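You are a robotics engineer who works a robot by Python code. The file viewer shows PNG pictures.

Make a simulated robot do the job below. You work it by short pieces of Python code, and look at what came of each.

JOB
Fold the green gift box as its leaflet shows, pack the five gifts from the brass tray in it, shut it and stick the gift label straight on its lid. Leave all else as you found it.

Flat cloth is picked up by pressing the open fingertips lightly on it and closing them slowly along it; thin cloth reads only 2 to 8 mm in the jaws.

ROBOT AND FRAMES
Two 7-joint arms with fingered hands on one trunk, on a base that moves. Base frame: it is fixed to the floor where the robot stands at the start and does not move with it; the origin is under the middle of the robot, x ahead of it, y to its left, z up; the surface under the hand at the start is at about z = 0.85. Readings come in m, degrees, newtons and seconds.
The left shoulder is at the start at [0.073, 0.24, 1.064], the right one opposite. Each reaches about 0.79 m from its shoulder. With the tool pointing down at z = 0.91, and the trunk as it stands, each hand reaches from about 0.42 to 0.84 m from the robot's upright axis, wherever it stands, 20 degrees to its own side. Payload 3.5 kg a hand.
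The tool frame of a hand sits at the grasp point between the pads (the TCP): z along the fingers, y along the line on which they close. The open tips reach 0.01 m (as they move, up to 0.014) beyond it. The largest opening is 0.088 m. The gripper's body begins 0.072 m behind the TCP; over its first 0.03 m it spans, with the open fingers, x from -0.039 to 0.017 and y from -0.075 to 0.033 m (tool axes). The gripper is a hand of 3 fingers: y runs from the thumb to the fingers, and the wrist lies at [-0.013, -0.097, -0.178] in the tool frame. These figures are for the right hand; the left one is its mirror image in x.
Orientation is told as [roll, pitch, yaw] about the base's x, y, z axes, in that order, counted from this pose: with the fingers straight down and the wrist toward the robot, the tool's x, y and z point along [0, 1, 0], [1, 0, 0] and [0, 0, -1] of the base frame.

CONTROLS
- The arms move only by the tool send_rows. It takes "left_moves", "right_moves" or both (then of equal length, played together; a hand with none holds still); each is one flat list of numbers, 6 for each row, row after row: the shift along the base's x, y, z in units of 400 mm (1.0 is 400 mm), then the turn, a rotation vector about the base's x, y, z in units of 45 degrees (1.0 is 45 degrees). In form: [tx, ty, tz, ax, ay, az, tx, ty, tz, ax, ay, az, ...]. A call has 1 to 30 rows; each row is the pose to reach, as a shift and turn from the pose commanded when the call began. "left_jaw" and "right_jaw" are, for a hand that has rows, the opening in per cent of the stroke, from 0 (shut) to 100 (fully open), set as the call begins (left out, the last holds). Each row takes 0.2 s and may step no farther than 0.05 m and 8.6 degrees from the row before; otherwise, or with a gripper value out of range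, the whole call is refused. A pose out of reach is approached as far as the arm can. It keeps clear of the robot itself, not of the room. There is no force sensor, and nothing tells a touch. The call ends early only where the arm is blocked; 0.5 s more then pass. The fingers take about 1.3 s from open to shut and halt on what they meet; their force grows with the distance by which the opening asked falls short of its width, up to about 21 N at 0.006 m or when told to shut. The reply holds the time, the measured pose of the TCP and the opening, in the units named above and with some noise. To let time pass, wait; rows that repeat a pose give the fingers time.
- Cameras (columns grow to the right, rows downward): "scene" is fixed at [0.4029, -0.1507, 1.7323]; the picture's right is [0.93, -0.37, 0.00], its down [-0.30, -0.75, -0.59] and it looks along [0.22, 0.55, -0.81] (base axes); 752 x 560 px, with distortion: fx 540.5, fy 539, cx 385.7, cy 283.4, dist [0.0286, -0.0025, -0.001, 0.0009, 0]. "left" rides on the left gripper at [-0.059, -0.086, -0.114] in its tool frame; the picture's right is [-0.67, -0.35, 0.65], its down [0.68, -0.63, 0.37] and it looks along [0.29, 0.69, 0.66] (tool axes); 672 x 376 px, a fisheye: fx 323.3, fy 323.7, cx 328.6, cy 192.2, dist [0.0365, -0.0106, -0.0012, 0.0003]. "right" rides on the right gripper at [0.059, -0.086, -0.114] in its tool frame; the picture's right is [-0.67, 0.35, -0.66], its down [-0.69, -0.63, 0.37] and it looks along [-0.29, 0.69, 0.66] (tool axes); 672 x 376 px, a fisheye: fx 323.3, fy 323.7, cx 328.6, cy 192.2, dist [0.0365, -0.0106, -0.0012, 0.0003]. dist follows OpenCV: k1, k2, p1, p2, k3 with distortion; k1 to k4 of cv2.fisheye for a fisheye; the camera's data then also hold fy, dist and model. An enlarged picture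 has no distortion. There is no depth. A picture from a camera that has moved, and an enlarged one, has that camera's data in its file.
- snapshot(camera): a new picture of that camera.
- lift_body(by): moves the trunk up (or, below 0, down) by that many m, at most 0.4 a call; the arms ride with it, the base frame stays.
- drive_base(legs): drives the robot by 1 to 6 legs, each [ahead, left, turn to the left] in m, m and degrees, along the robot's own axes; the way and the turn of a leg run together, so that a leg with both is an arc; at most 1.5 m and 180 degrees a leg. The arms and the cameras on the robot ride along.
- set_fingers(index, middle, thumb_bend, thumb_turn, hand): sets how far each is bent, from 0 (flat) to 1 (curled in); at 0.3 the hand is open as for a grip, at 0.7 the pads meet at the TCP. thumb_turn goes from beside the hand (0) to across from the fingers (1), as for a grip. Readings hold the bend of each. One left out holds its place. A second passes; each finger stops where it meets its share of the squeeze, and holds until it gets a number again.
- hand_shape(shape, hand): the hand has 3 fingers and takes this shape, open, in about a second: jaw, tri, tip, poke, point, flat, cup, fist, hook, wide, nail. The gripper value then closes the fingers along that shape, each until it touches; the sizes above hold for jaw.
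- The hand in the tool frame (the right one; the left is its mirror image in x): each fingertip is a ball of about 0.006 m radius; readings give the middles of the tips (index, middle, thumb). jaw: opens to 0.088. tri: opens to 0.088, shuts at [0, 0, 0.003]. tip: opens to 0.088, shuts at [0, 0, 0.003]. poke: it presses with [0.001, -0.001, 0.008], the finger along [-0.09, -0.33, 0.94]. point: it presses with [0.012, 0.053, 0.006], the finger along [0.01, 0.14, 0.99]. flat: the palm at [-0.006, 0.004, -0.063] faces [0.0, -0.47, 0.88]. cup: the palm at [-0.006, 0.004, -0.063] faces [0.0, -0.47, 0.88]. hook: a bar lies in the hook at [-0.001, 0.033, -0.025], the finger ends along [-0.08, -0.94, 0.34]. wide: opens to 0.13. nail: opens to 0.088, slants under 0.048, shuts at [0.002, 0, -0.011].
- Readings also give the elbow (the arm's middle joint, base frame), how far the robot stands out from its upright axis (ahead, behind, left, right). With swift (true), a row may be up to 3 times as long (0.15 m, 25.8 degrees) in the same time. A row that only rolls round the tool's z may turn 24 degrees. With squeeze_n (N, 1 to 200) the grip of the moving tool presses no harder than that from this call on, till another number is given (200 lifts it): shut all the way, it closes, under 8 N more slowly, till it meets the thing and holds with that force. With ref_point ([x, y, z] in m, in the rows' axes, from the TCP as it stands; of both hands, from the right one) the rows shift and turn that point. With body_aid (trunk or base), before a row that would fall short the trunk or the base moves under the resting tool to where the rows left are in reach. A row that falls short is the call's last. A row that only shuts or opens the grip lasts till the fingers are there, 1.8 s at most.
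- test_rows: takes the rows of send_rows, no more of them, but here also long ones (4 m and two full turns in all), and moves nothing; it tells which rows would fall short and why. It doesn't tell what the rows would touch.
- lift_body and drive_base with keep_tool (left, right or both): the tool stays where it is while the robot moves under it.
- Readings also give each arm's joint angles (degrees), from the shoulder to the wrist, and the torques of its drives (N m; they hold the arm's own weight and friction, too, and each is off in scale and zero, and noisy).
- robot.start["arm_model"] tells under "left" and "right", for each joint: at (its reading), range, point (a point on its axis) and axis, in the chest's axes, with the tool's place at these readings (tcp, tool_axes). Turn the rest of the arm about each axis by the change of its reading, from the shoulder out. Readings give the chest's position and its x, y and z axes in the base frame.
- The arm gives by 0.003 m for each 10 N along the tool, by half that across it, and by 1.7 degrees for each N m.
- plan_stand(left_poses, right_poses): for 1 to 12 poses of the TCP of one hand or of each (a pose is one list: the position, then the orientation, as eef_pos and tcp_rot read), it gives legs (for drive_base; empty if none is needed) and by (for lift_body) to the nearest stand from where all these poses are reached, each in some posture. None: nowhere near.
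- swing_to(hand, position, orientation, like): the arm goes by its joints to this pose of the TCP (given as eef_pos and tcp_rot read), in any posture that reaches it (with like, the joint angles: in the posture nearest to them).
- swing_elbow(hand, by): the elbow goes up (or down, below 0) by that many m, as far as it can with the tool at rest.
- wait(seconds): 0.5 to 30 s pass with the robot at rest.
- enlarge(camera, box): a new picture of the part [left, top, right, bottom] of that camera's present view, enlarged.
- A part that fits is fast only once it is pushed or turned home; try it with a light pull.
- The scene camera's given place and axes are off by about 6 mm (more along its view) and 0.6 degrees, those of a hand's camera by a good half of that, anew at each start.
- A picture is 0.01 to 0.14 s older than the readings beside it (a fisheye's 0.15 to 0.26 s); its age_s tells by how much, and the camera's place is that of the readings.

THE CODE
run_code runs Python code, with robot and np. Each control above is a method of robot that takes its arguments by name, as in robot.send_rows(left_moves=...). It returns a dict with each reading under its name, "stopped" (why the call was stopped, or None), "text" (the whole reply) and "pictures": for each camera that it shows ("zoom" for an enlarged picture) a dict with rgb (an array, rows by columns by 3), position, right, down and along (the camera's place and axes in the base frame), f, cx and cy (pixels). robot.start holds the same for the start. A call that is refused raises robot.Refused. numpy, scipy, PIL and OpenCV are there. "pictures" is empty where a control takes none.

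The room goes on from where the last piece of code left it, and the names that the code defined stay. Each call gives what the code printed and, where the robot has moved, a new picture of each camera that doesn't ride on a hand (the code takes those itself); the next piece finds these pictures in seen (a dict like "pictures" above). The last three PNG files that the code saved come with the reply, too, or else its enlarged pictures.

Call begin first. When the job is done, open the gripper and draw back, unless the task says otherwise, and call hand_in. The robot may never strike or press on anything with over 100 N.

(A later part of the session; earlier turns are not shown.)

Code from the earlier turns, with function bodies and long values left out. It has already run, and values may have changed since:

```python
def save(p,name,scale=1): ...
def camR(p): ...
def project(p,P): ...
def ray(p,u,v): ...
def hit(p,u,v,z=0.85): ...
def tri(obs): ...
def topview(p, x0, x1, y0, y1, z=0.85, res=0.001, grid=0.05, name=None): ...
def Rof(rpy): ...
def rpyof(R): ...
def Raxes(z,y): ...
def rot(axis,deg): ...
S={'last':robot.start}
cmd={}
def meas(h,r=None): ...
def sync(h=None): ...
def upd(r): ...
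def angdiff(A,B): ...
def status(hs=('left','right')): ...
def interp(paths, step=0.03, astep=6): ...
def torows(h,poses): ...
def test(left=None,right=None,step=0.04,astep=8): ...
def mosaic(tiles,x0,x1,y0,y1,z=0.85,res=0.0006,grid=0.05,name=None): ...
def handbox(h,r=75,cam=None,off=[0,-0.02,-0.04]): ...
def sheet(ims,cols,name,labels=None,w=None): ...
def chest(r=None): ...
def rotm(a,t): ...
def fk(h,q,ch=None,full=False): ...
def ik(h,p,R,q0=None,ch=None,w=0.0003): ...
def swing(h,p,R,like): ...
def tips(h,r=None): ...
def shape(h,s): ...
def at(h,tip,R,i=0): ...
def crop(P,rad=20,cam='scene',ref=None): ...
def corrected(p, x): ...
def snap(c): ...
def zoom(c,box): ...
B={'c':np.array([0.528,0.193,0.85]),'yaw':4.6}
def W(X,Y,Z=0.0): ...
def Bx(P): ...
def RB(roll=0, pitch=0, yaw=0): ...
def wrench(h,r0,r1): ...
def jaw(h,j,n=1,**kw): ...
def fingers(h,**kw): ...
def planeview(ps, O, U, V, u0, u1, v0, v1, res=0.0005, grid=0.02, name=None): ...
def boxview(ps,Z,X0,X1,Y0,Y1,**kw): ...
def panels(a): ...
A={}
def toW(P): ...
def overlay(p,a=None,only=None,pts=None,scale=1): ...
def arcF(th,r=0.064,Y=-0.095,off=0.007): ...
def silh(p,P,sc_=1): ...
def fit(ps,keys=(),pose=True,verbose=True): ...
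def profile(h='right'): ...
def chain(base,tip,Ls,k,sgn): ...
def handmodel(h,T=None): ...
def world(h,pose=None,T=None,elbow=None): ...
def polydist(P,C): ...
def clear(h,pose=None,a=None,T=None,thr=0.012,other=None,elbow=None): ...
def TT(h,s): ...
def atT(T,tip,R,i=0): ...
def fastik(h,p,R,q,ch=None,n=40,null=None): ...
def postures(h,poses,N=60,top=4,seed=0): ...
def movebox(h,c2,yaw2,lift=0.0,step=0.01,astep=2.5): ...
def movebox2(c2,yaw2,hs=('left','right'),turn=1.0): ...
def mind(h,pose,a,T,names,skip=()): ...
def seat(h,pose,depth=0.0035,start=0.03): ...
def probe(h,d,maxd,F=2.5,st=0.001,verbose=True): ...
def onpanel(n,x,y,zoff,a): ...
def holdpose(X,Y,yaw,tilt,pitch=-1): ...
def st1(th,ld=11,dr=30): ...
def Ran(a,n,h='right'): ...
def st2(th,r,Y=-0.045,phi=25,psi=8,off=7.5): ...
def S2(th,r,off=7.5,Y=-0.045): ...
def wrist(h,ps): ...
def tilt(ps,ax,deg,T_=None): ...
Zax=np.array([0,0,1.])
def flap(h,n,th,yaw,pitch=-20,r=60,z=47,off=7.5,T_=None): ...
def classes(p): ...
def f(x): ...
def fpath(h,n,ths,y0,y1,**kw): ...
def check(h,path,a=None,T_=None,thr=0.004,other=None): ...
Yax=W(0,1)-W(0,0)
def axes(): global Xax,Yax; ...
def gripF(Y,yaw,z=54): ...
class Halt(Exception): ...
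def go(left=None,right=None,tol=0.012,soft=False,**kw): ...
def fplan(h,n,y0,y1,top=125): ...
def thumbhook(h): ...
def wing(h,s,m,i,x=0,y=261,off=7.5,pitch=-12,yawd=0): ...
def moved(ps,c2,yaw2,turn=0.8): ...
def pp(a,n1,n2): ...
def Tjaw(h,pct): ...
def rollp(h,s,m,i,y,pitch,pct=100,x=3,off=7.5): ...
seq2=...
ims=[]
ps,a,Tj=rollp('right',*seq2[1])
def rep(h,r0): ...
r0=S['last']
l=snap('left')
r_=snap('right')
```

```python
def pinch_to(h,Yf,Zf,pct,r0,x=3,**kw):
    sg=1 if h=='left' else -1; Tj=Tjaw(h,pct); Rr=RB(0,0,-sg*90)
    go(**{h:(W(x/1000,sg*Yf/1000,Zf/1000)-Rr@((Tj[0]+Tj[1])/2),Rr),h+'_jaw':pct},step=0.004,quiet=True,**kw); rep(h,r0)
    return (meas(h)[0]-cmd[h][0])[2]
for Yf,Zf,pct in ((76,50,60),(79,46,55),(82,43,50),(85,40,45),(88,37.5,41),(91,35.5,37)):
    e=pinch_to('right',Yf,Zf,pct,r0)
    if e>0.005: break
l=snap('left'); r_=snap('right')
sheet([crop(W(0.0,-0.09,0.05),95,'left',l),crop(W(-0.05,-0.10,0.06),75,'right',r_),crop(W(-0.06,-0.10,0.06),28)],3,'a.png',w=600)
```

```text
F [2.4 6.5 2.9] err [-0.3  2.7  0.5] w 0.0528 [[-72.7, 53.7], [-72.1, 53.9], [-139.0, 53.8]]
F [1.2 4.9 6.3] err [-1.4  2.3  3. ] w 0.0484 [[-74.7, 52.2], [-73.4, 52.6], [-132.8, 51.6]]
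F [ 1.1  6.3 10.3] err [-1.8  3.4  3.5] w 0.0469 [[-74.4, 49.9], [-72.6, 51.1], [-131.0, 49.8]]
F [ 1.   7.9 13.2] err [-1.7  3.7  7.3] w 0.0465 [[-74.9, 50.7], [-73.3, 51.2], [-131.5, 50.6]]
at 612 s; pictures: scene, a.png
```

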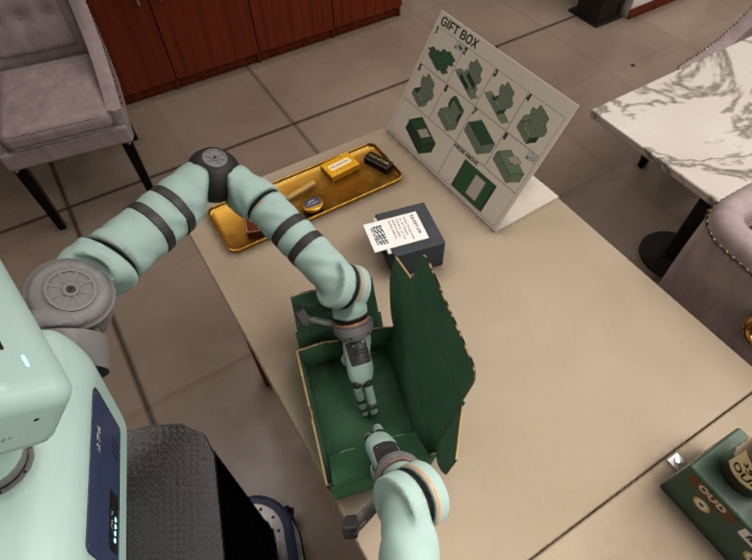

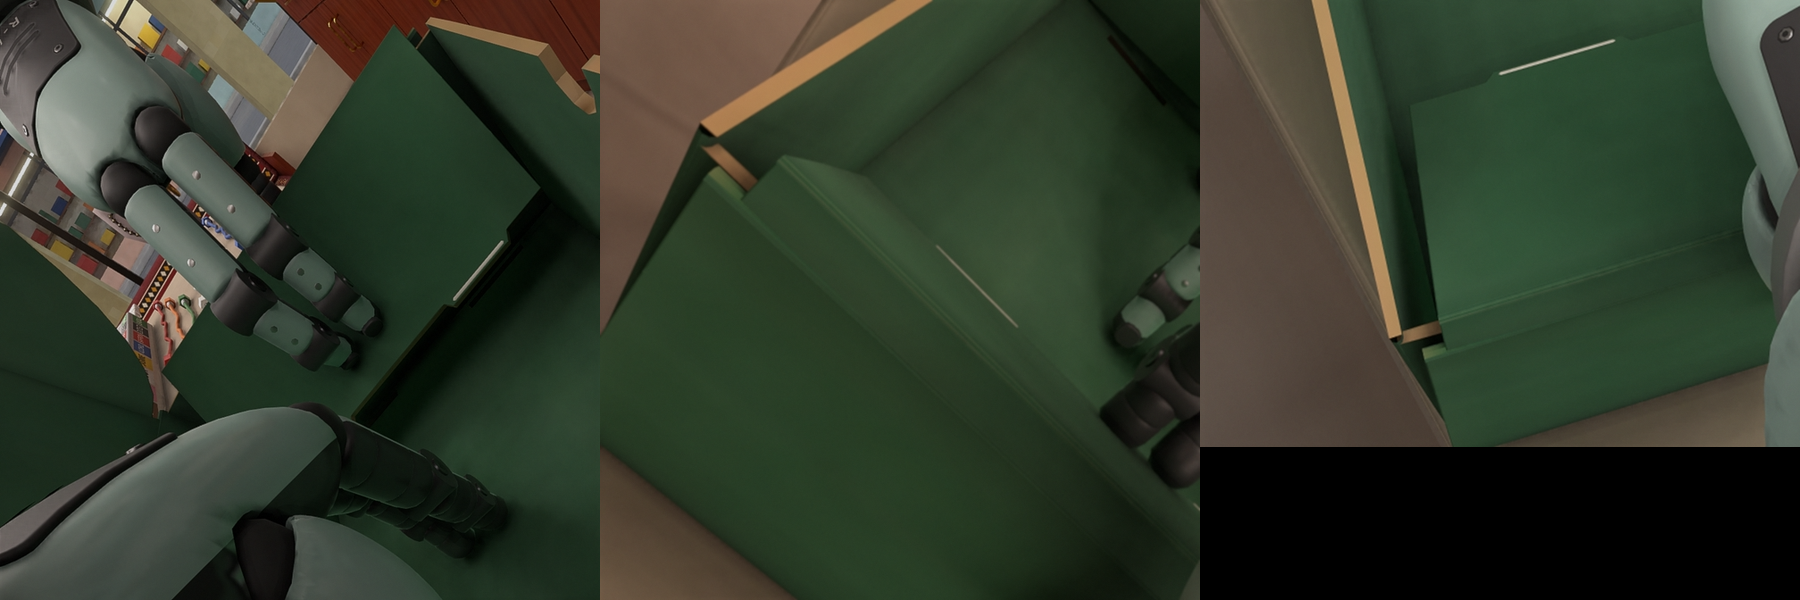

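```python
pl,pr,psn=crop(W(0.0,-0.09,0.05),95,'left',l),crop(W(-0.05,-0.10,0.06),75,'right',r_),crop(W(-0.06,-0.10,0.06),28)
k1=672/600; k2=752/600
for n,o in {'2nd crease':[(pl,393*k1,28*k1),(psn,240*k2,322*k2),(pr,180*k1,157*k1)],'free corner':[(pl,540*k1,187*k1),(psn,212*k2,103*k2),(pr,258*k1,175*k1)],'side top':[(psn,223*k2,352*k2),(pr,108*k1,168*k1)],'front top':[(pl,428*k1,22*k1),(psn,195*k2,337*k2),(pr,102*k1,125*k1)]}.items():
    X,res=tri(o); print(n,np.round(Bx(X)*1000,1),np.round(res*1000,1), np.round(Bx(tri(o[:2])[0])*1000,1))
sheet([crop(W(-0.075,-0.118,0.075),22,'left',l),crop(W(0.075,-0.118,0.075),25,'left',l),crop(W(-0.075,-0.12,0.075),9),crop(W(0.075,-0.12,0.075),12)],2,'a.png',w=600)
print(S['last']['right_bend'],S['last']['right_fingertips'])
pinch_to('right',75,52,60,r0)
```

```text
2nd crease [ -75.7 -118.7   81. ] [1.6 0.7 1.4] [ -75.2 -119.1   80.4]
free corner [-73.4 -62.6  34. ] [1.  0.6 1.6] [-72.6 -62.5  33.9]
side top [ -80.8 -122.7   77. ] [0.5 0.5] [ -80.8 -122.7   77. ]
front top [ -84.7 -117.3   74.2] [1.6 0.3 1.6] [ -84.  -117.5   73.6]
[0.46, 0.44, 0.53, 1.0] [[0.0052, 0.0323, 0.0031], [-0.0086, 0.0339, 0.0027], [-0.0003, -0.0243, 0.0023]]
F [ 0.   1.3 -1. ] err [-1.  -0.1  1. ] w 0.0514 [[-75.3, 55.8], [-75.3, 56.3], [-140.3, 56.8]]
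at 618 s; pictures: scene, a.png
```

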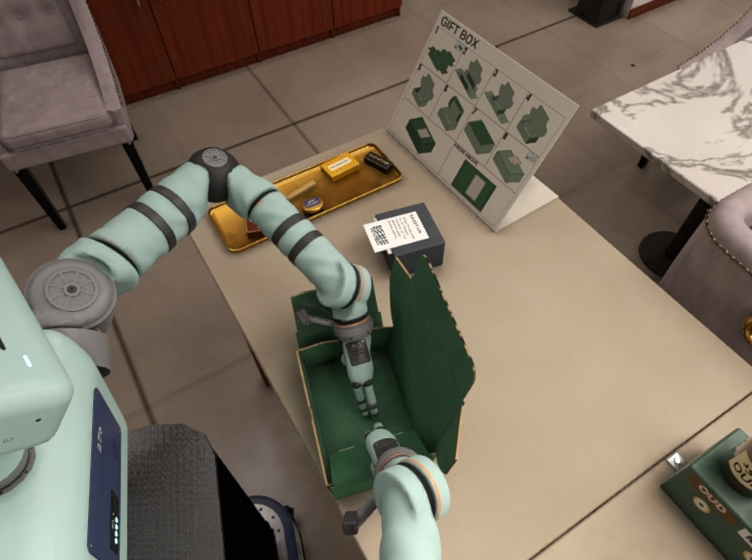

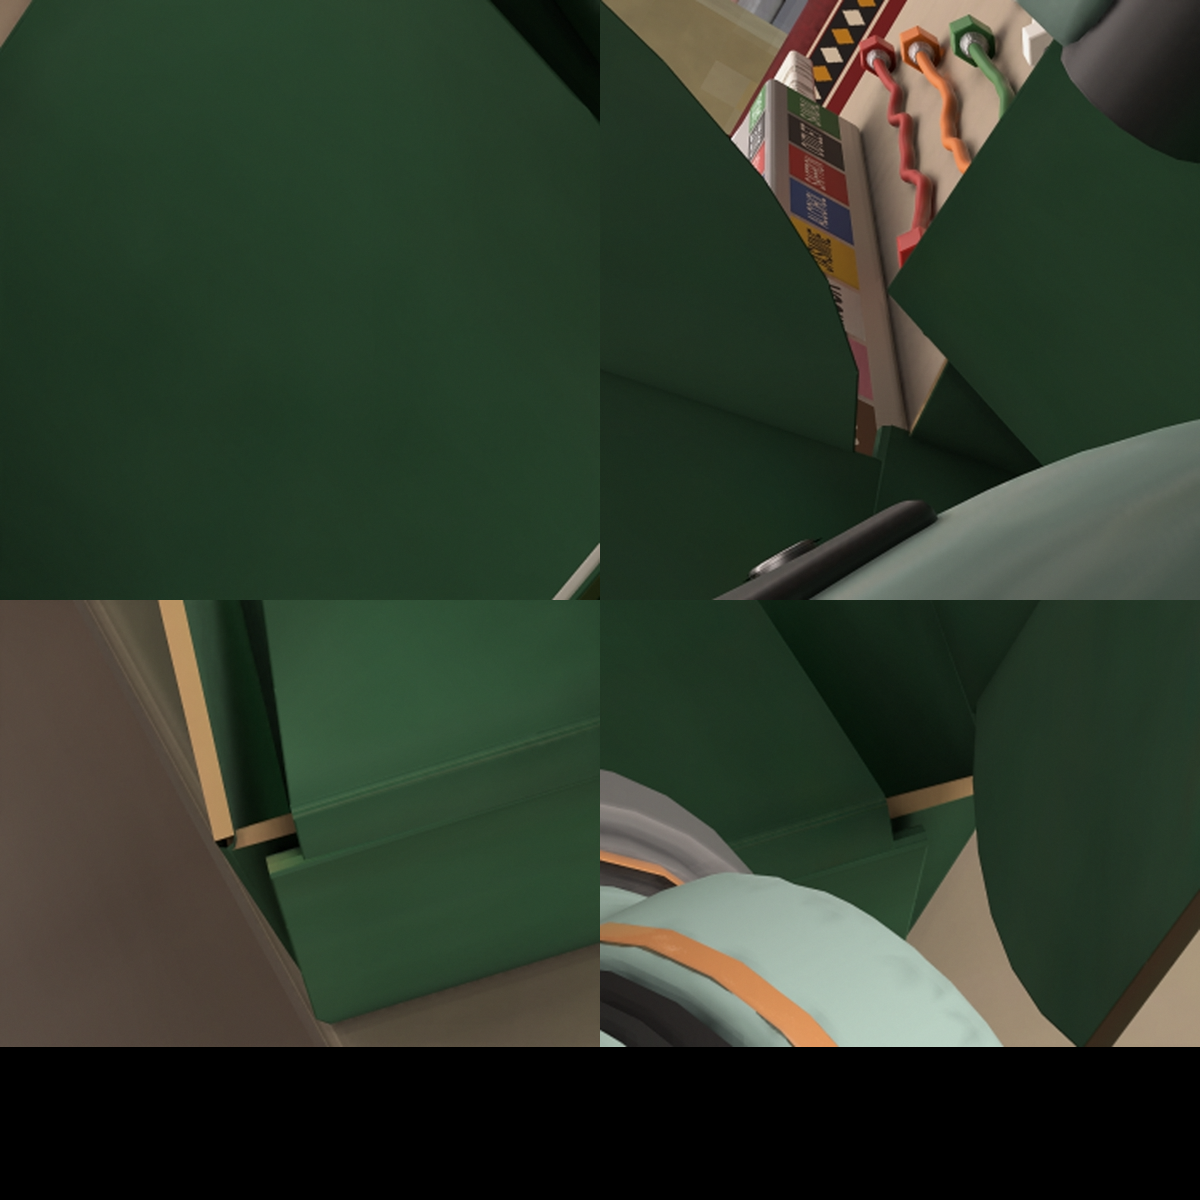

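```python
def arcpt(beta,r,c=(119.0,79.5),off=7.3):
    b=np.radians(beta); return c[0]-r*np.cos(b)-off*np.sin(b), c[1]-r*np.sin(b)+off*np.cos(b)
pinch_to('right',68,72,60,r0); pinch_to('right',62,72,100,r0)
l=snap('left'); i0=crop(W(0.0,-0.09,0.05),95,'left',l); s0=crop(W(-0.075,-0.12,0.075),15)
pinch_to('right',*arcpt(12,58),100,r0); r0=S['last']
for b in (20,26,32,36,40,44,48,52):
    print(b,end=' '); e=pinch_to('right',*arcpt(b,58),100,r0)
    if e>0.0055 or wrench('right',r0,S['last'])[2]>16: break
l=snap('left')
sheet([i0,crop(W(0.0,-0.09,0.05),95,'left',l),s0,crop(W(-0.075,-0.12,0.075),15)],2,'a.png',w=600)
```

```text
F [-0.3 -1.  -1.7] err [-1.   0.4 -1.2] w 0.0519 [[-67.7, 73.5], [-67.9, 74.1], [-134.4, 75.4]]
F [ 0.2  0.7 -0.5] err [-1.2  1.5 -0.4] w 0.0829 [[-60.4, 72.6], [-59.3, 71.8], [-161.1, 74.2]]
F [ 0.2  0.1 -0.9] err [-2.4 -0.5 -2.6] w 0.0826 [[-61.3, 72.9], [-62.4, 72.0], [-162.0, 74.7]]
20 F [-0.   0.3  0.9] err [-2.5 -1.5 -0.6] w 0.0831 [[-63.5, 66.8], [-64.3, 66.1], [-164.2, 68.6]]
26 F [-0.8  0.7  1. ] err [-1.6 -0.  -0.6] w 0.0831 [[-63.6, 61.1], [-64.1, 60.0], [-164.4, 62.5]]
32 F [0.5 0.8 0.6] err [-3.7  0.5 -0.1] w 0.0831 [[-65.6, 55.9], [-66.3, 53.5], [-166.3, 57.5]]
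36 F [0.6 2.1 0.4] err [-0.6 -0.  -0. ] w 0.0831 [[-67.7, 52.3], [-68.6, 50.9], [-168.4, 53.9]]
40 F [-0.4  0.9  1.5] err [-2.7  0.7 -1.7] w 0.0818 [[-72.3, 46.2], [-70.3, 45.2], [-169.9, 48.7]]
44 F [-0.   0.7  0.8] err [-1.8  1.5 -0.6] w 0.0801 [[-71.5, 45.3], [-70.5, 43.1], [-171.4, 46.5]]
48 F [0.4 0.5 0.8] err [-2.3  1.1  0.1] w 0.0804 [[-74.6, 42.1], [-73.5, 40.6], [-174.4, 44.0]]
52 F [-0.2  1.   0.5] err [-1.6  1.  -0.9] w 0.0804 [[-77.4, 38.1], [-76.3, 36.6], [-177.2, 40.0]]
at 633 s; pictures: scene, a.png
```

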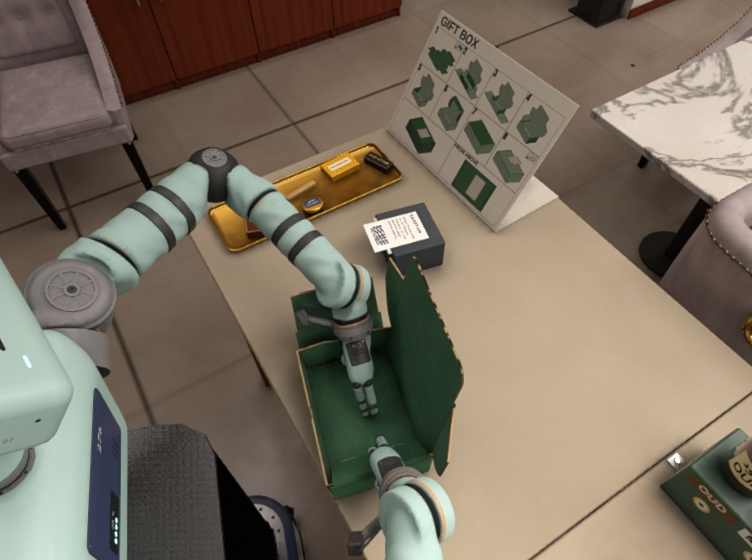

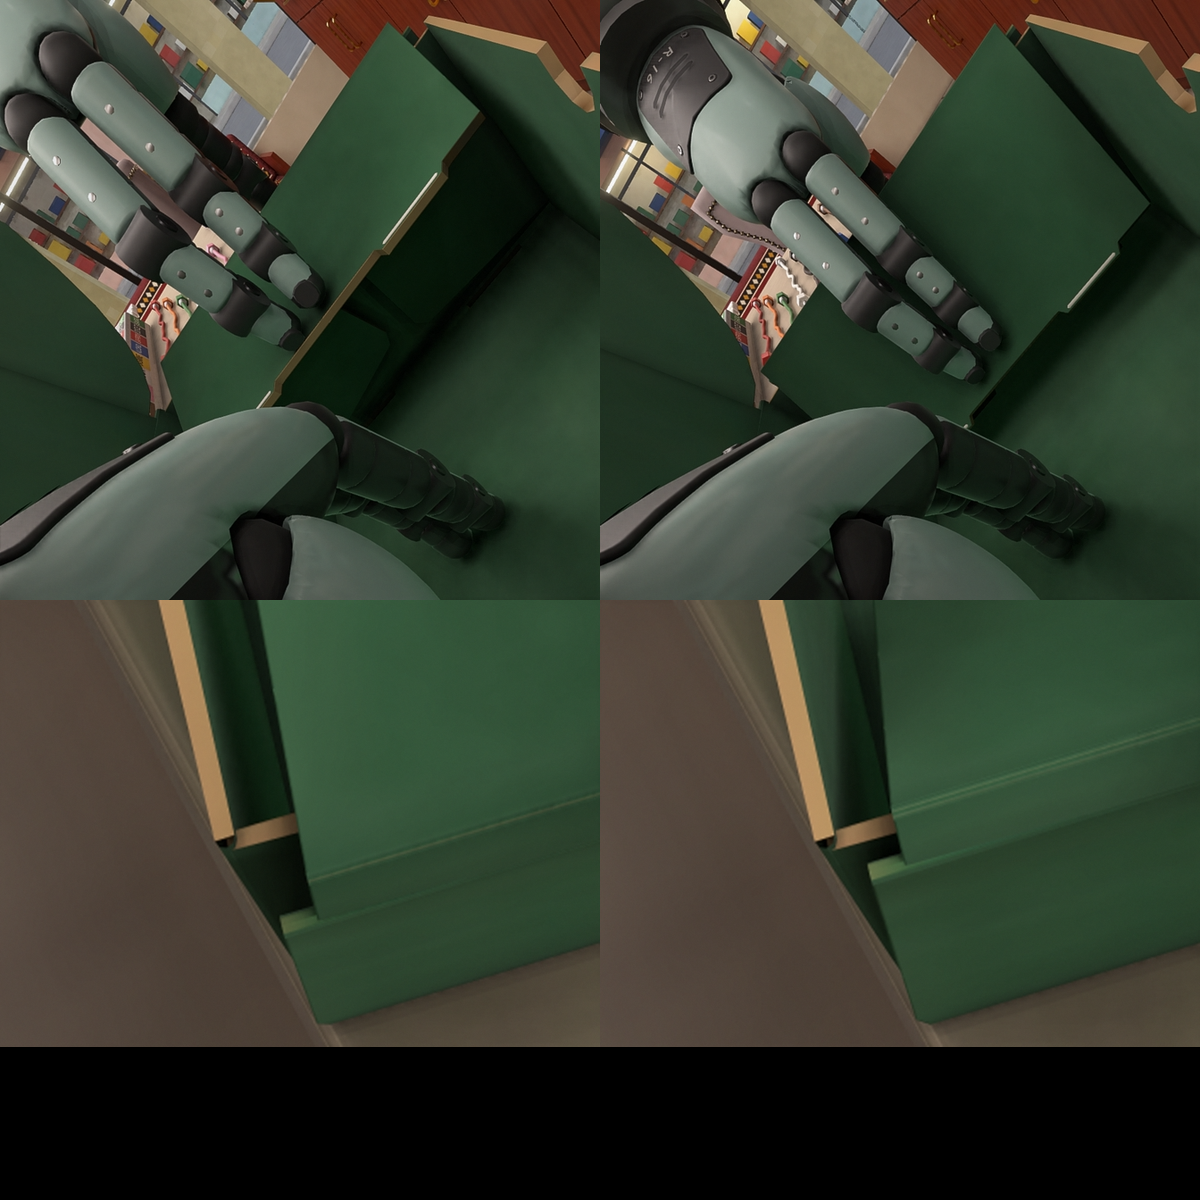

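```python
def push_in(h,beta,r0,r=57,extra=0,x=3,pitch=None,S_=0):
    sg=1 if h=='left' else -1; Tj=Tjaw(h,100); pitch=np.interp(beta,[45,85],[0,26]) if pitch is None else pitch
    c=(np.interp(beta,[52,90],[118.5,113.8]),np.interp(beta,[52,90],[80,77.5])); Yf,Zf=arcpt(beta,r,c); Rr=RB(0,pitch,-sg*90)
    ps=(W(x/1000,sg*(Yf+extra)/1000,Zf/1000)-Rr@((Tj[0]+Tj[1])/2),Rr)
    go(**{h:ps},step=0.004,astep=3,quiet=True); print(beta,end=' '); rep(h,r0)
    return np.linalg.norm(meas(h)[0]-cmd[h][0])
for b in (57,62,67,72,77):
    if push_in('right',b,r0)>0.006: break
l=snap('left'); r_=snap('right')
sheet([crop(W(0.0,-0.09,0.05),95,'left',l),crop(W(-0.05,-0.10,0.06),75,'right',r_),crop(W(-0.06,-0.10,0.06),28)],3,'a.png',w=600)
```

```text
57 F [-0.2  1.6 -0.5] err [-1.2  0.7 -0.2] w 0.0804 [[-80.8, 36.4], [-79.9, 34.8], [-179.4, 51.9]]
62 F [-0.3  2.  -1. ] err [-1.1  1.1 -0.3] w 0.0798 [[-83.7, 32.9], [-83.3, 31.9], [-181.2, 54.0]]
67 F [-0.2  1.8 -0.7] err [-2.7  0.4 -1.4] w 0.0804 [[-88.0, 29.0], [-87.2, 28.1], [-184.4, 55.2]]
72 F [ 0.   2.1 -0.8] err [-2.4  0.3 -0.7] w 0.0802 [[-92.0, 27.7], [-91.3, 25.4], [-186.5, 58.7]]
77 F [-0.3  2.2 -0.4] err [-0.5  2.   0.1] w 0.0802 [[-93.1, 25.9], [-94.3, 25.2], [-186.6, 62.5]]
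at 641 s; pictures: scene, a.png
```

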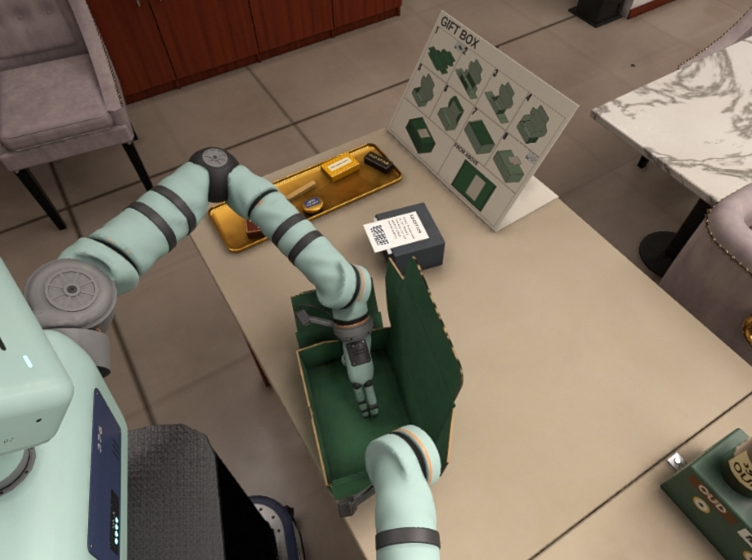

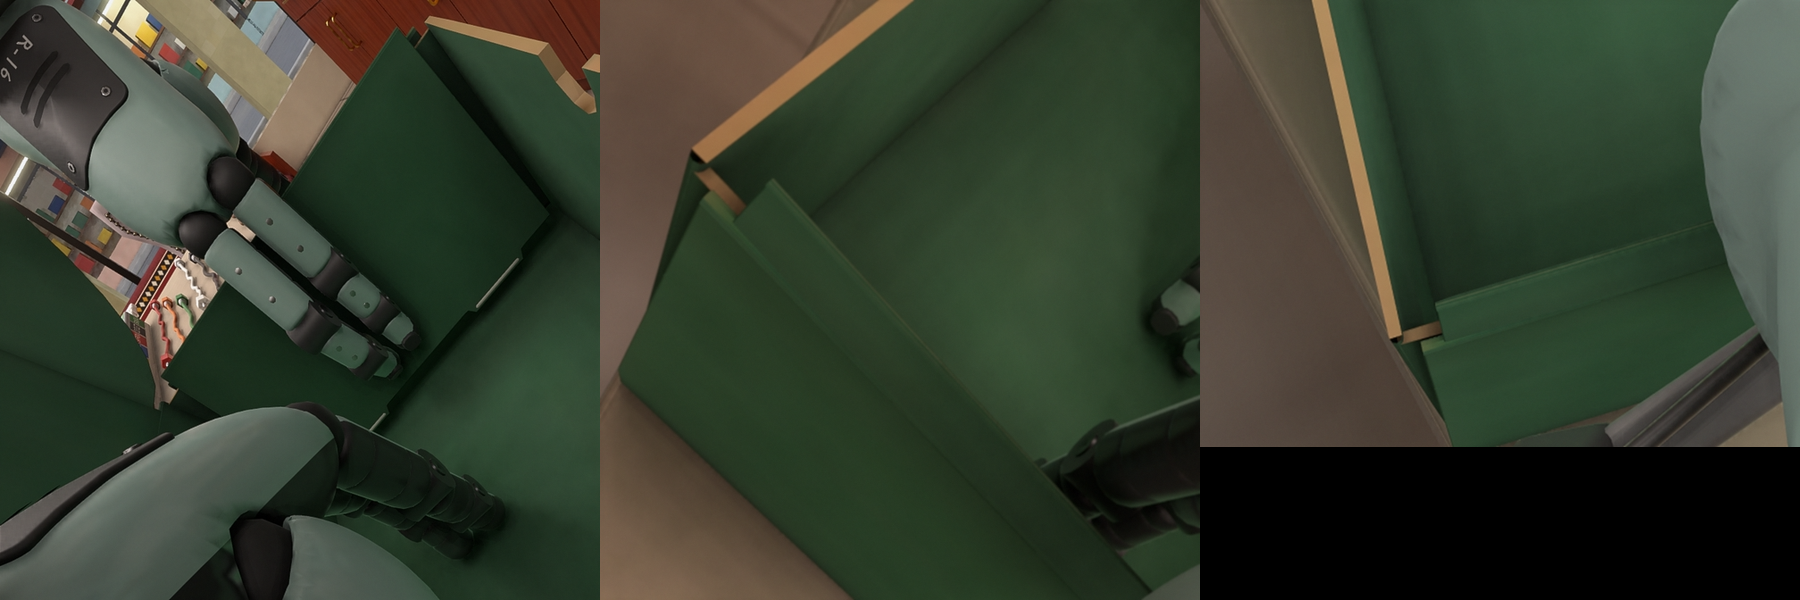

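```python
for b,ex in ((81,0),(85,0),(88,0),(90,0),(90,1.5),(90,3)):
    if push_in('right',b,r0,extra=ex)>0.006 or wrench('right',r0,S['last'])@Yax>9: break
l=snap('left'); r_=snap('right')
sheet([crop(W(0.0,-0.09,0.05),95,'left',l),crop(W(-0.04,-0.113,0.005),30,'left',l),crop(W(-0.06,-0.10,0.06),28)],3,'a.png',w=600)
```

```text
81 F [-1.8  3.2 -0.3] err [-0.5  1.7 -0.1] w 0.08 [[-104.8, 25.6], [-97.2, 22.3], [-188.4, 64.8]]
85 F [-0.7  4.9 -0.9] err [-1.1  1.2 -2.2] w 0.0803 [[-107.0, 21.9], [-101.3, 18.7], [-190.2, 65.9]]
88 F [-0.5  5.9  0.7] err [-1.6  2.9 -1. ] w 0.0803 [[-107.4, 20.6], [-102.2, 19.3], [-191.3, 66.1]]
90 F [-0.4  6.7  1. ] err [-0.9  2.5 -0.2] w 0.0801 [[-109.5, 21.0], [-104.2, 19.7], [-193.3, 66.5]]
90 F [-0.2  7.3 -0.3] err [-1.5  2.4 -0.3] w 0.0801 [[-112.6, 22.0], [-105.9, 19.6], [-195.0, 66.4]]
90 F [-0.2  7.8 -0.2] err [-2.   1.5  0.9] w 0.0808 [[-114.2, 23.0], [-108.3, 20.8], [-197.4, 67.6]]
at 649 s; pictures: scene, a.png
```

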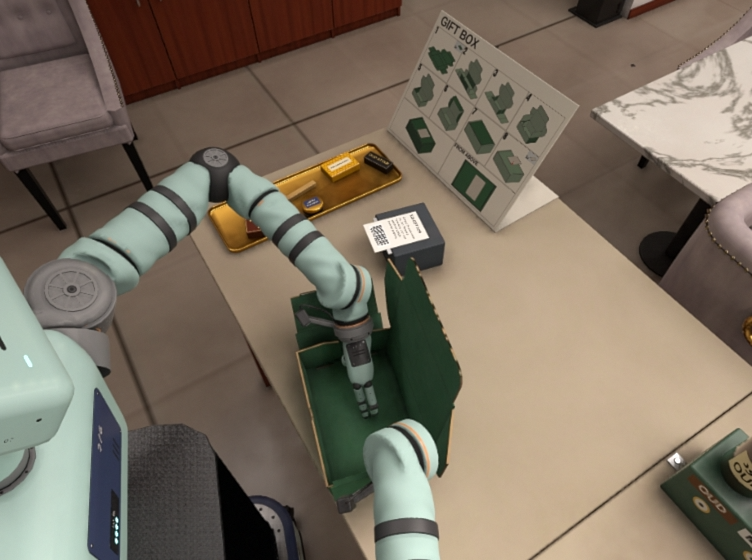

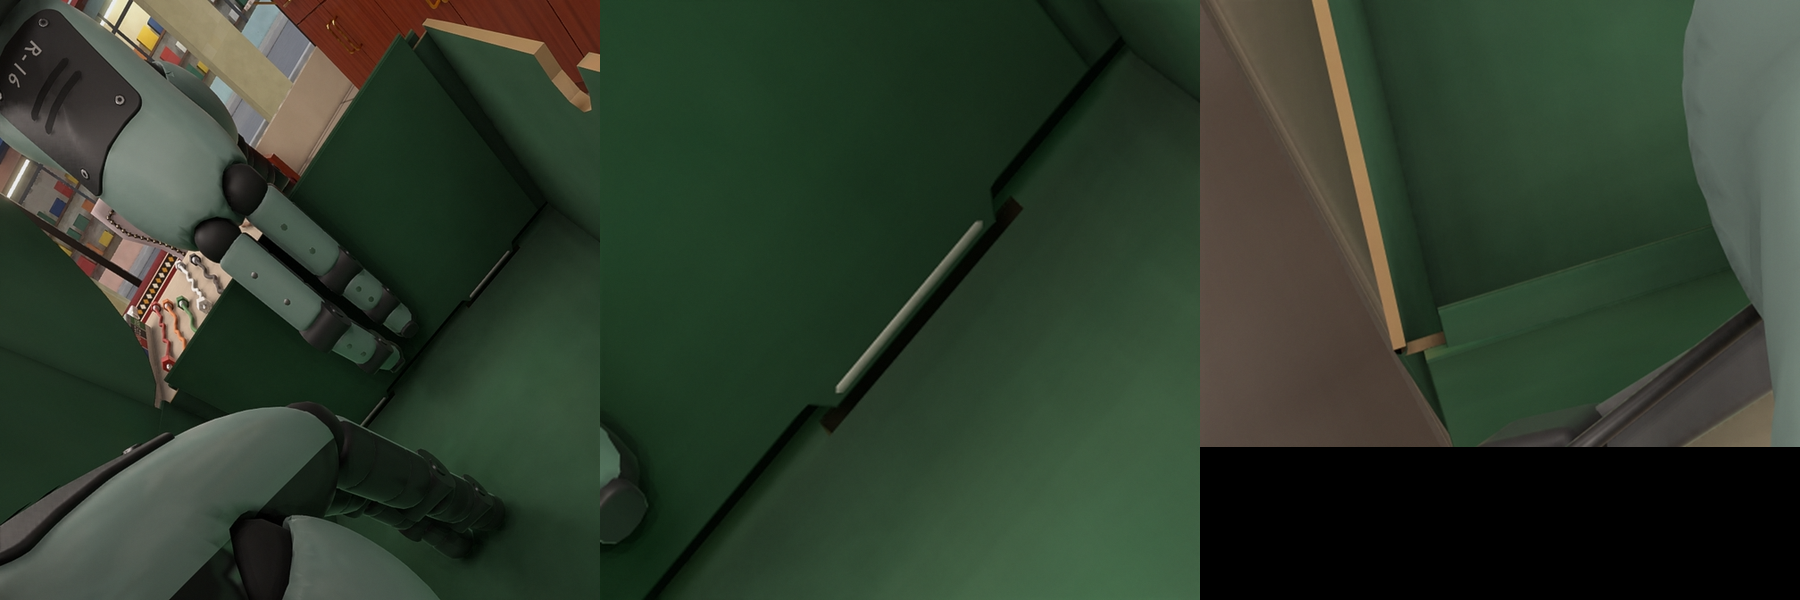

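```python
i0=crop(W(-0.04,-0.113,0.005),30,'left',l)
go(right=(cmd['right'][0]+Yax*0.016,cmd['right'][1]),step=0.004); rep('right',r0)
l=snap('left')
sheet([crop(W(0.0,-0.09,0.05),95,'left',l),crop(W(-0.04,-0.113,0.005),30,'left',l),crop(W(-0.075,-0.12,0.075),15)],3,'a.png',w=600)
```

```text
right pos [0.4844 0.0553 0.8946] rpy [-0.2 25.9 84.3] err mm [-2.6  0.3 -0.5] deg 0.3 w 0.0816 q [ 88  42 -76 102 114 -88  14] el [ 0.38 -0.22  1.13]
F [-0.7  1.   0. ] err [-2.6  0.3 -0.5] w 0.0816 [[-105.7, 22.8], [-93.7, 19.2], [-182.6, 66.4]]
at 653 s; pictures: scene, a.png
```

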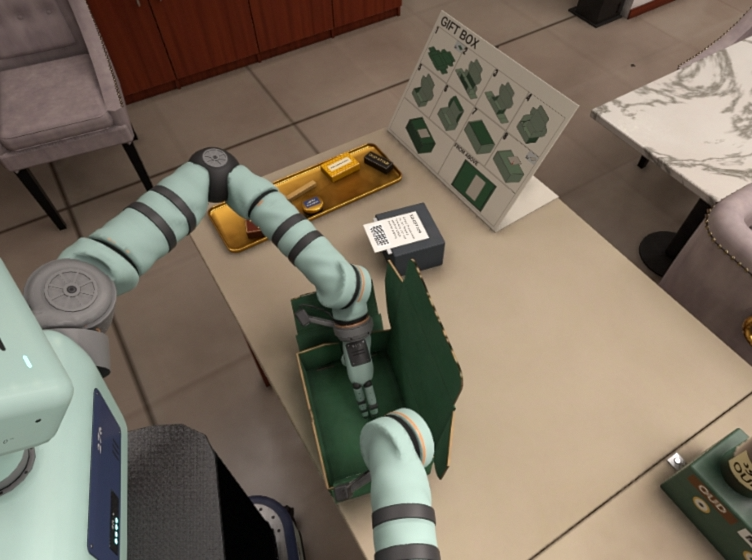

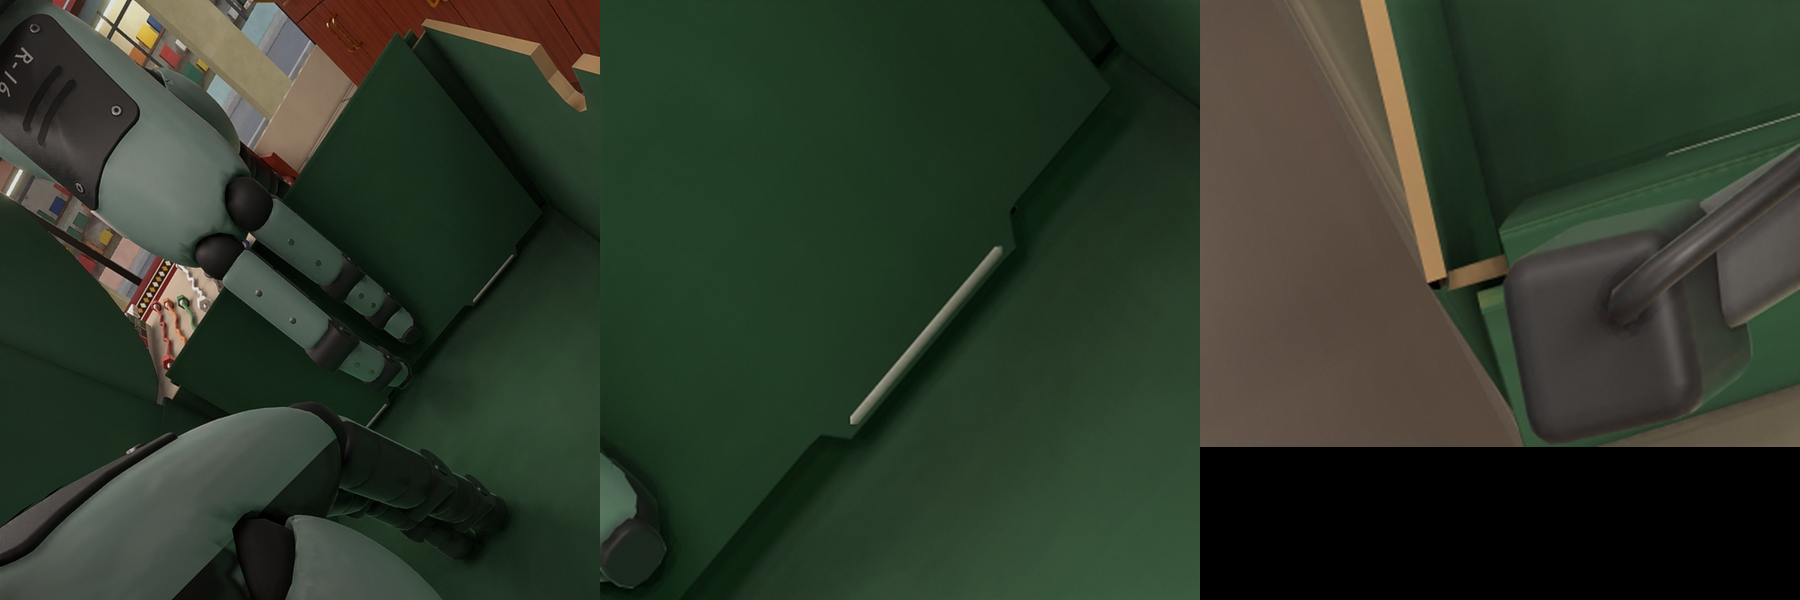

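```python
go(right=(cmd['right'][0]+Yax*0.02+Zax*0.006,cmd['right'][1]),step=0.006,quiet=True)
shape('right','jaw'); print(S['last']['right_fingertips'])
l0=S['last']; go(left=(cmd['left'][0]-Zax*0.002,cmd['left'][1]),quiet=True); print(wrench('left',l0,S['last']))
B['c']=B['c']-Yax*0.0025
l=snap('left'); i0=overlay(l)
r0=S['last']
for b,ex in ((68,0),(76,0),(83,0),(88,0),(90,0)):
    push_in('right',b,r0,extra=ex,r=50,pitch=np.interp(b,[68,85],[22,28]))
ims=[crop(W(-0.04,-0.113,0.005),30,'left',l)]
for k in range(5):
    go(right=(cmd['right'][0]-Zax*0.0018-Yax*0.0003,cmd['right'][1]),quiet=True); rep('right',r0)
    if k in (1,4): ims.append(crop(W(-0.04,-0.113,0.005),30,'left',l))
    if wrench('right',r0,S['last'])[2]>25: break
sheet(ims,3,'a.png',w=600)
```

```text
[[0.0045, 0.0496, 0.0019], [-0.0092, 0.0496, 0.003], [0.0003, -0.0505, 0.0003]]
[ 0.6095 -0.0222  6.617 ]
68 F [ 0.   0.9 -0.3] err [-2.4  0.1 -0.6] w 0.0803 [[-91.2, 35.7], [-91.6, 34.7], [-183.2, 75.0]]
76 F [-0.3  0.4  0.3] err [-0.8  0.2 -0.3] w 0.0801 [[-96.1, 32.6], [-96.6, 31.6], [-186.3, 76.0]]
83 F [-0.2  1.3 -0. ] err [-2.1  0.4 -0. ] w 0.0801 [[-100.9, 30.5], [-101.4, 29.6], [-189.3, 77.5]]
88 F [ 0.2  1.1 -0.5] err [-1.3  1.6 -0.6] w 0.0802 [[-103.3, 28.6], [-104.0, 27.0], [-191.2, 76.6]]
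90 F [ 0.6  1.4 -0.1] err [-0.4  1.9  0.3] w 0.0802 [[-104.3, 29.1], [-104.4, 28.9], [-192.2, 77.1]]
F [-0.3  1.2  0.9] err [-0.5  0.9  0.7] w 0.0802 [[-105.6, 27.7], [-105.7, 27.5], [-193.5, 75.7]]
F [-0.2  1.2  0.5] err [-1.2  1.5  1.6] w 0.0802 [[-105.4, 26.8], [-105.5, 26.6], [-193.3, 74.8]]
F [ 0.5  1.7 -0.6] err [-1.7  0.8 -0.9] w 0.08 [[-106.4, 22.5], [-106.6, 22.3], [-194.3, 70.5]]
F [0.1 1.2 0.9] err [-2.1  0.8  0.4] w 0.0814 [[-106.4, 21.9], [-106.9, 21.8], [-194.7, 70.0]]
F [-0.2  1.   1.2] err [-1.6  1.3 -0.7] w 0.0814 [[-106.1, 19.1], [-106.7, 18.9], [-194.4, 67.1]]
at 668 s; pictures: scene, a.png
```

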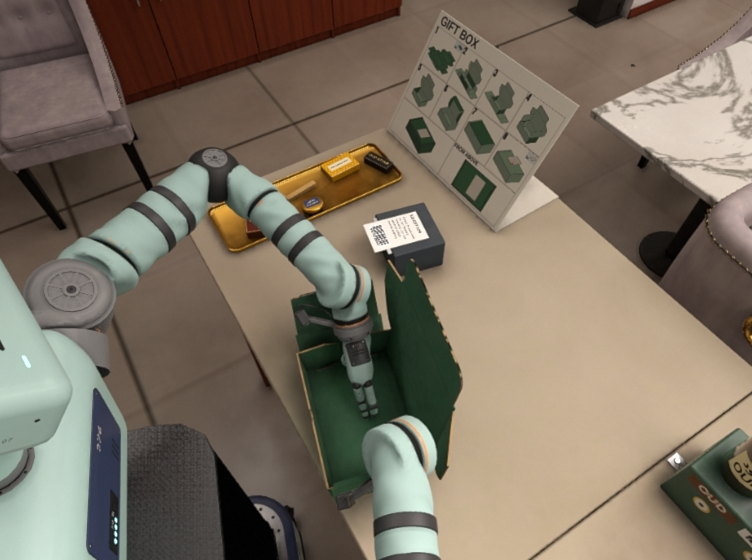

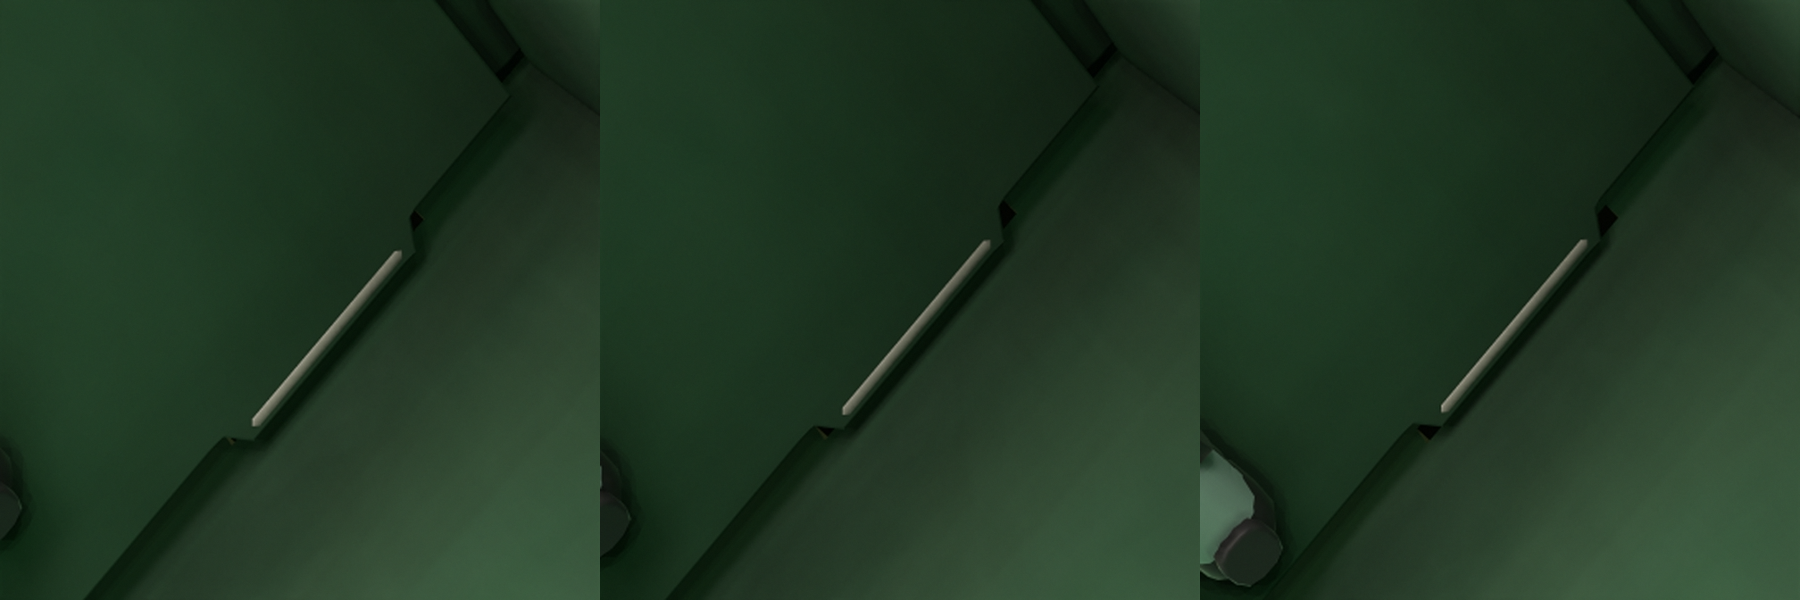

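```python
go(right=(cmd['right'][0]+Zax*0.005,cmd['right'][1]),quiet=True)
ims=[]
for k in range(8):
    go(right=(cmd['right'][0]-Yax*0.0012,cmd['right'][1]),quiet=True); rep('right',r0)
    ims.append(crop(W(-0.04,-0.113,0.005),22,'left',l))
    if wrench('right',r0,S['last'])@Yax>8: break
sheet(ims,4,'a.png',w=400)
```

```text
F [-0.2  1.5 -0.2] err [-1.7 -1.  -1.9] w 0.0817 [[-109.6, 22.9], [-110.2, 22.7], [-197.9, 70.9]]
F [-0.3  1.7 -0.6] err [-0.7  0.8 -2. ] w 0.0792 [[-109.9, 22.9], [-109.5, 22.6], [-197.2, 70.8]]
F [ 0.2  7.6 -0.9] err [-1.7  1.7 -1. ] w 0.081 [[-111.8, 24.8], [-111.0, 22.3], [-197.7, 71.7]]
F [-0.2  7.7 -1.8] err [-1.9  2.9 -1. ] w 0.0805 [[-113.3, 24.4], [-109.7, 22.5], [-197.8, 71.7]]
F [-0.   8.3 -2.5] err [-1.6  2.8 -0.6] w 0.0806 [[-114.2, 24.9], [-111.0, 22.9], [-199.0, 72.1]]
at 676 s; pictures: scene, a.png
```

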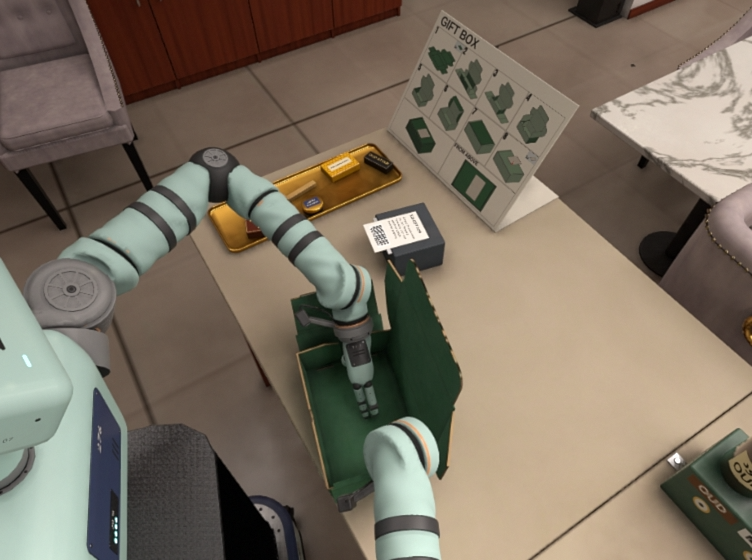

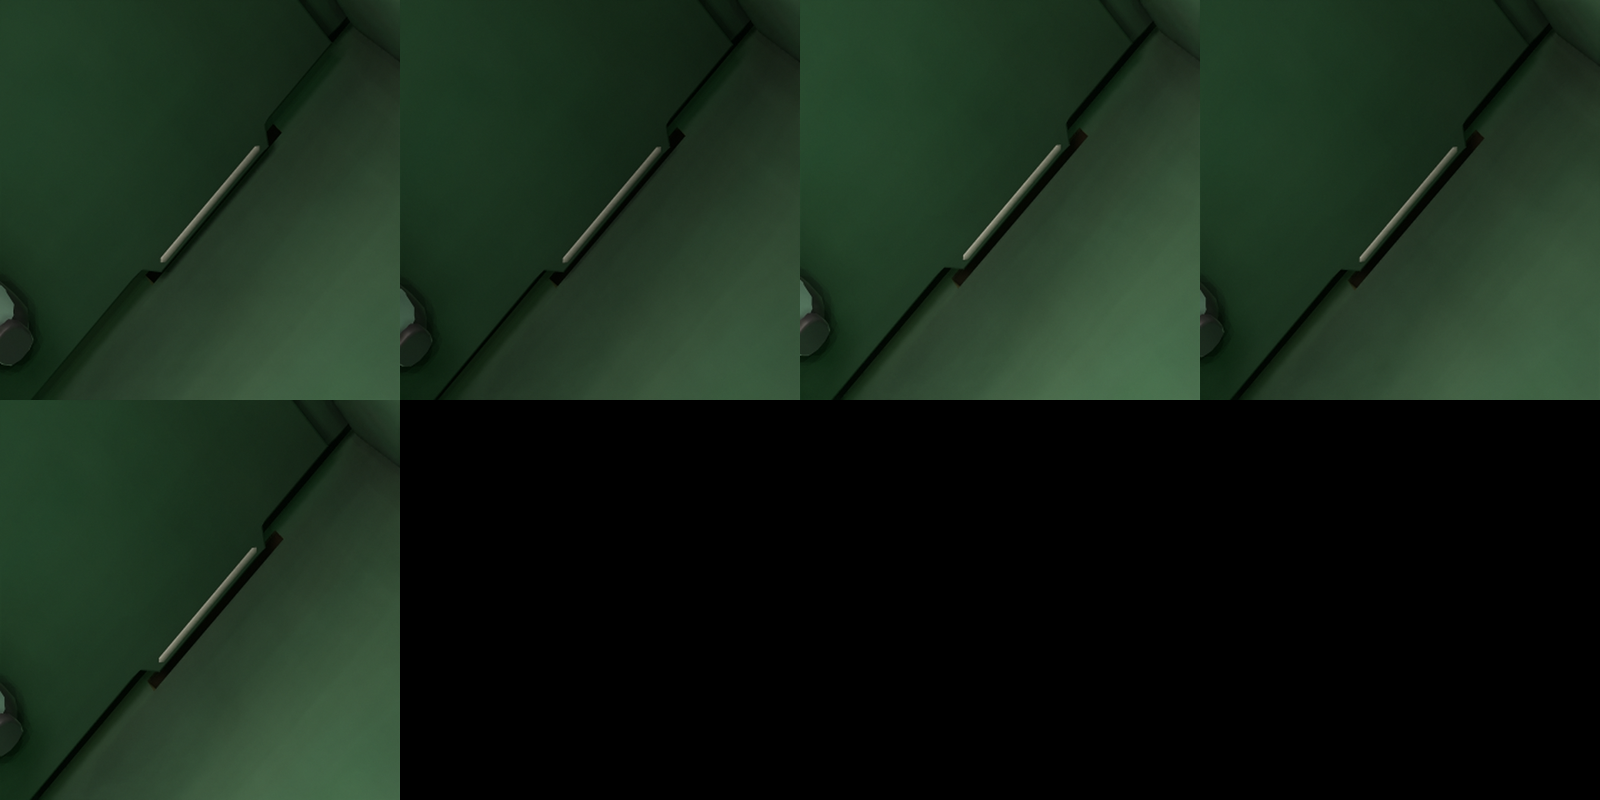

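```python
ims=[]
for k in range(6):
    go(right=(cmd['right'][0]-Zax*0.0015,cmd['right'][1]),quiet=True); rep('right',r0)
    ims.append(crop(W(-0.04,-0.113,0.005),22,'left',l))
    if wrench('right',r0,S['last'])[2]>22: break
ims.append(crop(W(-0.075,-0.12,0.075),15))
sheet(ims,4,'a.png',w=400)
```

```text
F [ 0.3  7.6 -0.7] err [-1.8  2.3  0.5] w 0.0805 [[-115.1, 24.9], [-111.5, 22.6], [-199.6, 71.7]]
F [1.3 8.6 0.6] err [-1.6  2.3 -0. ] w 0.08 [[-115.0, 22.9], [-111.4, 20.6], [-199.6, 69.6]]
F [-0.1  9.   3.4] err [-0.9  3.3  1.9] w 0.0807 [[-115.5, 24.1], [-110.2, 21.3], [-198.6, 69.7]]
F [-0.2  9.8  3.7] err [-1.5  2.2  2.8] w 0.0804 [[-115.1, 22.8], [-111.3, 20.7], [-199.8, 69.1]]
F [-0.4  9.6  4.8] err [-0.6  4.3  2.9] w 0.08 [[-113.8, 21.4], [-109.2, 19.3], [-197.6, 67.7]]
F [-0.4  9.1  4.7] err [-0.4  3.1  1.2] w 0.0803 [[-115.1, 18.0], [-110.4, 15.9], [-198.7, 64.6]]
at 684 s; pictures: scene, a.png
```

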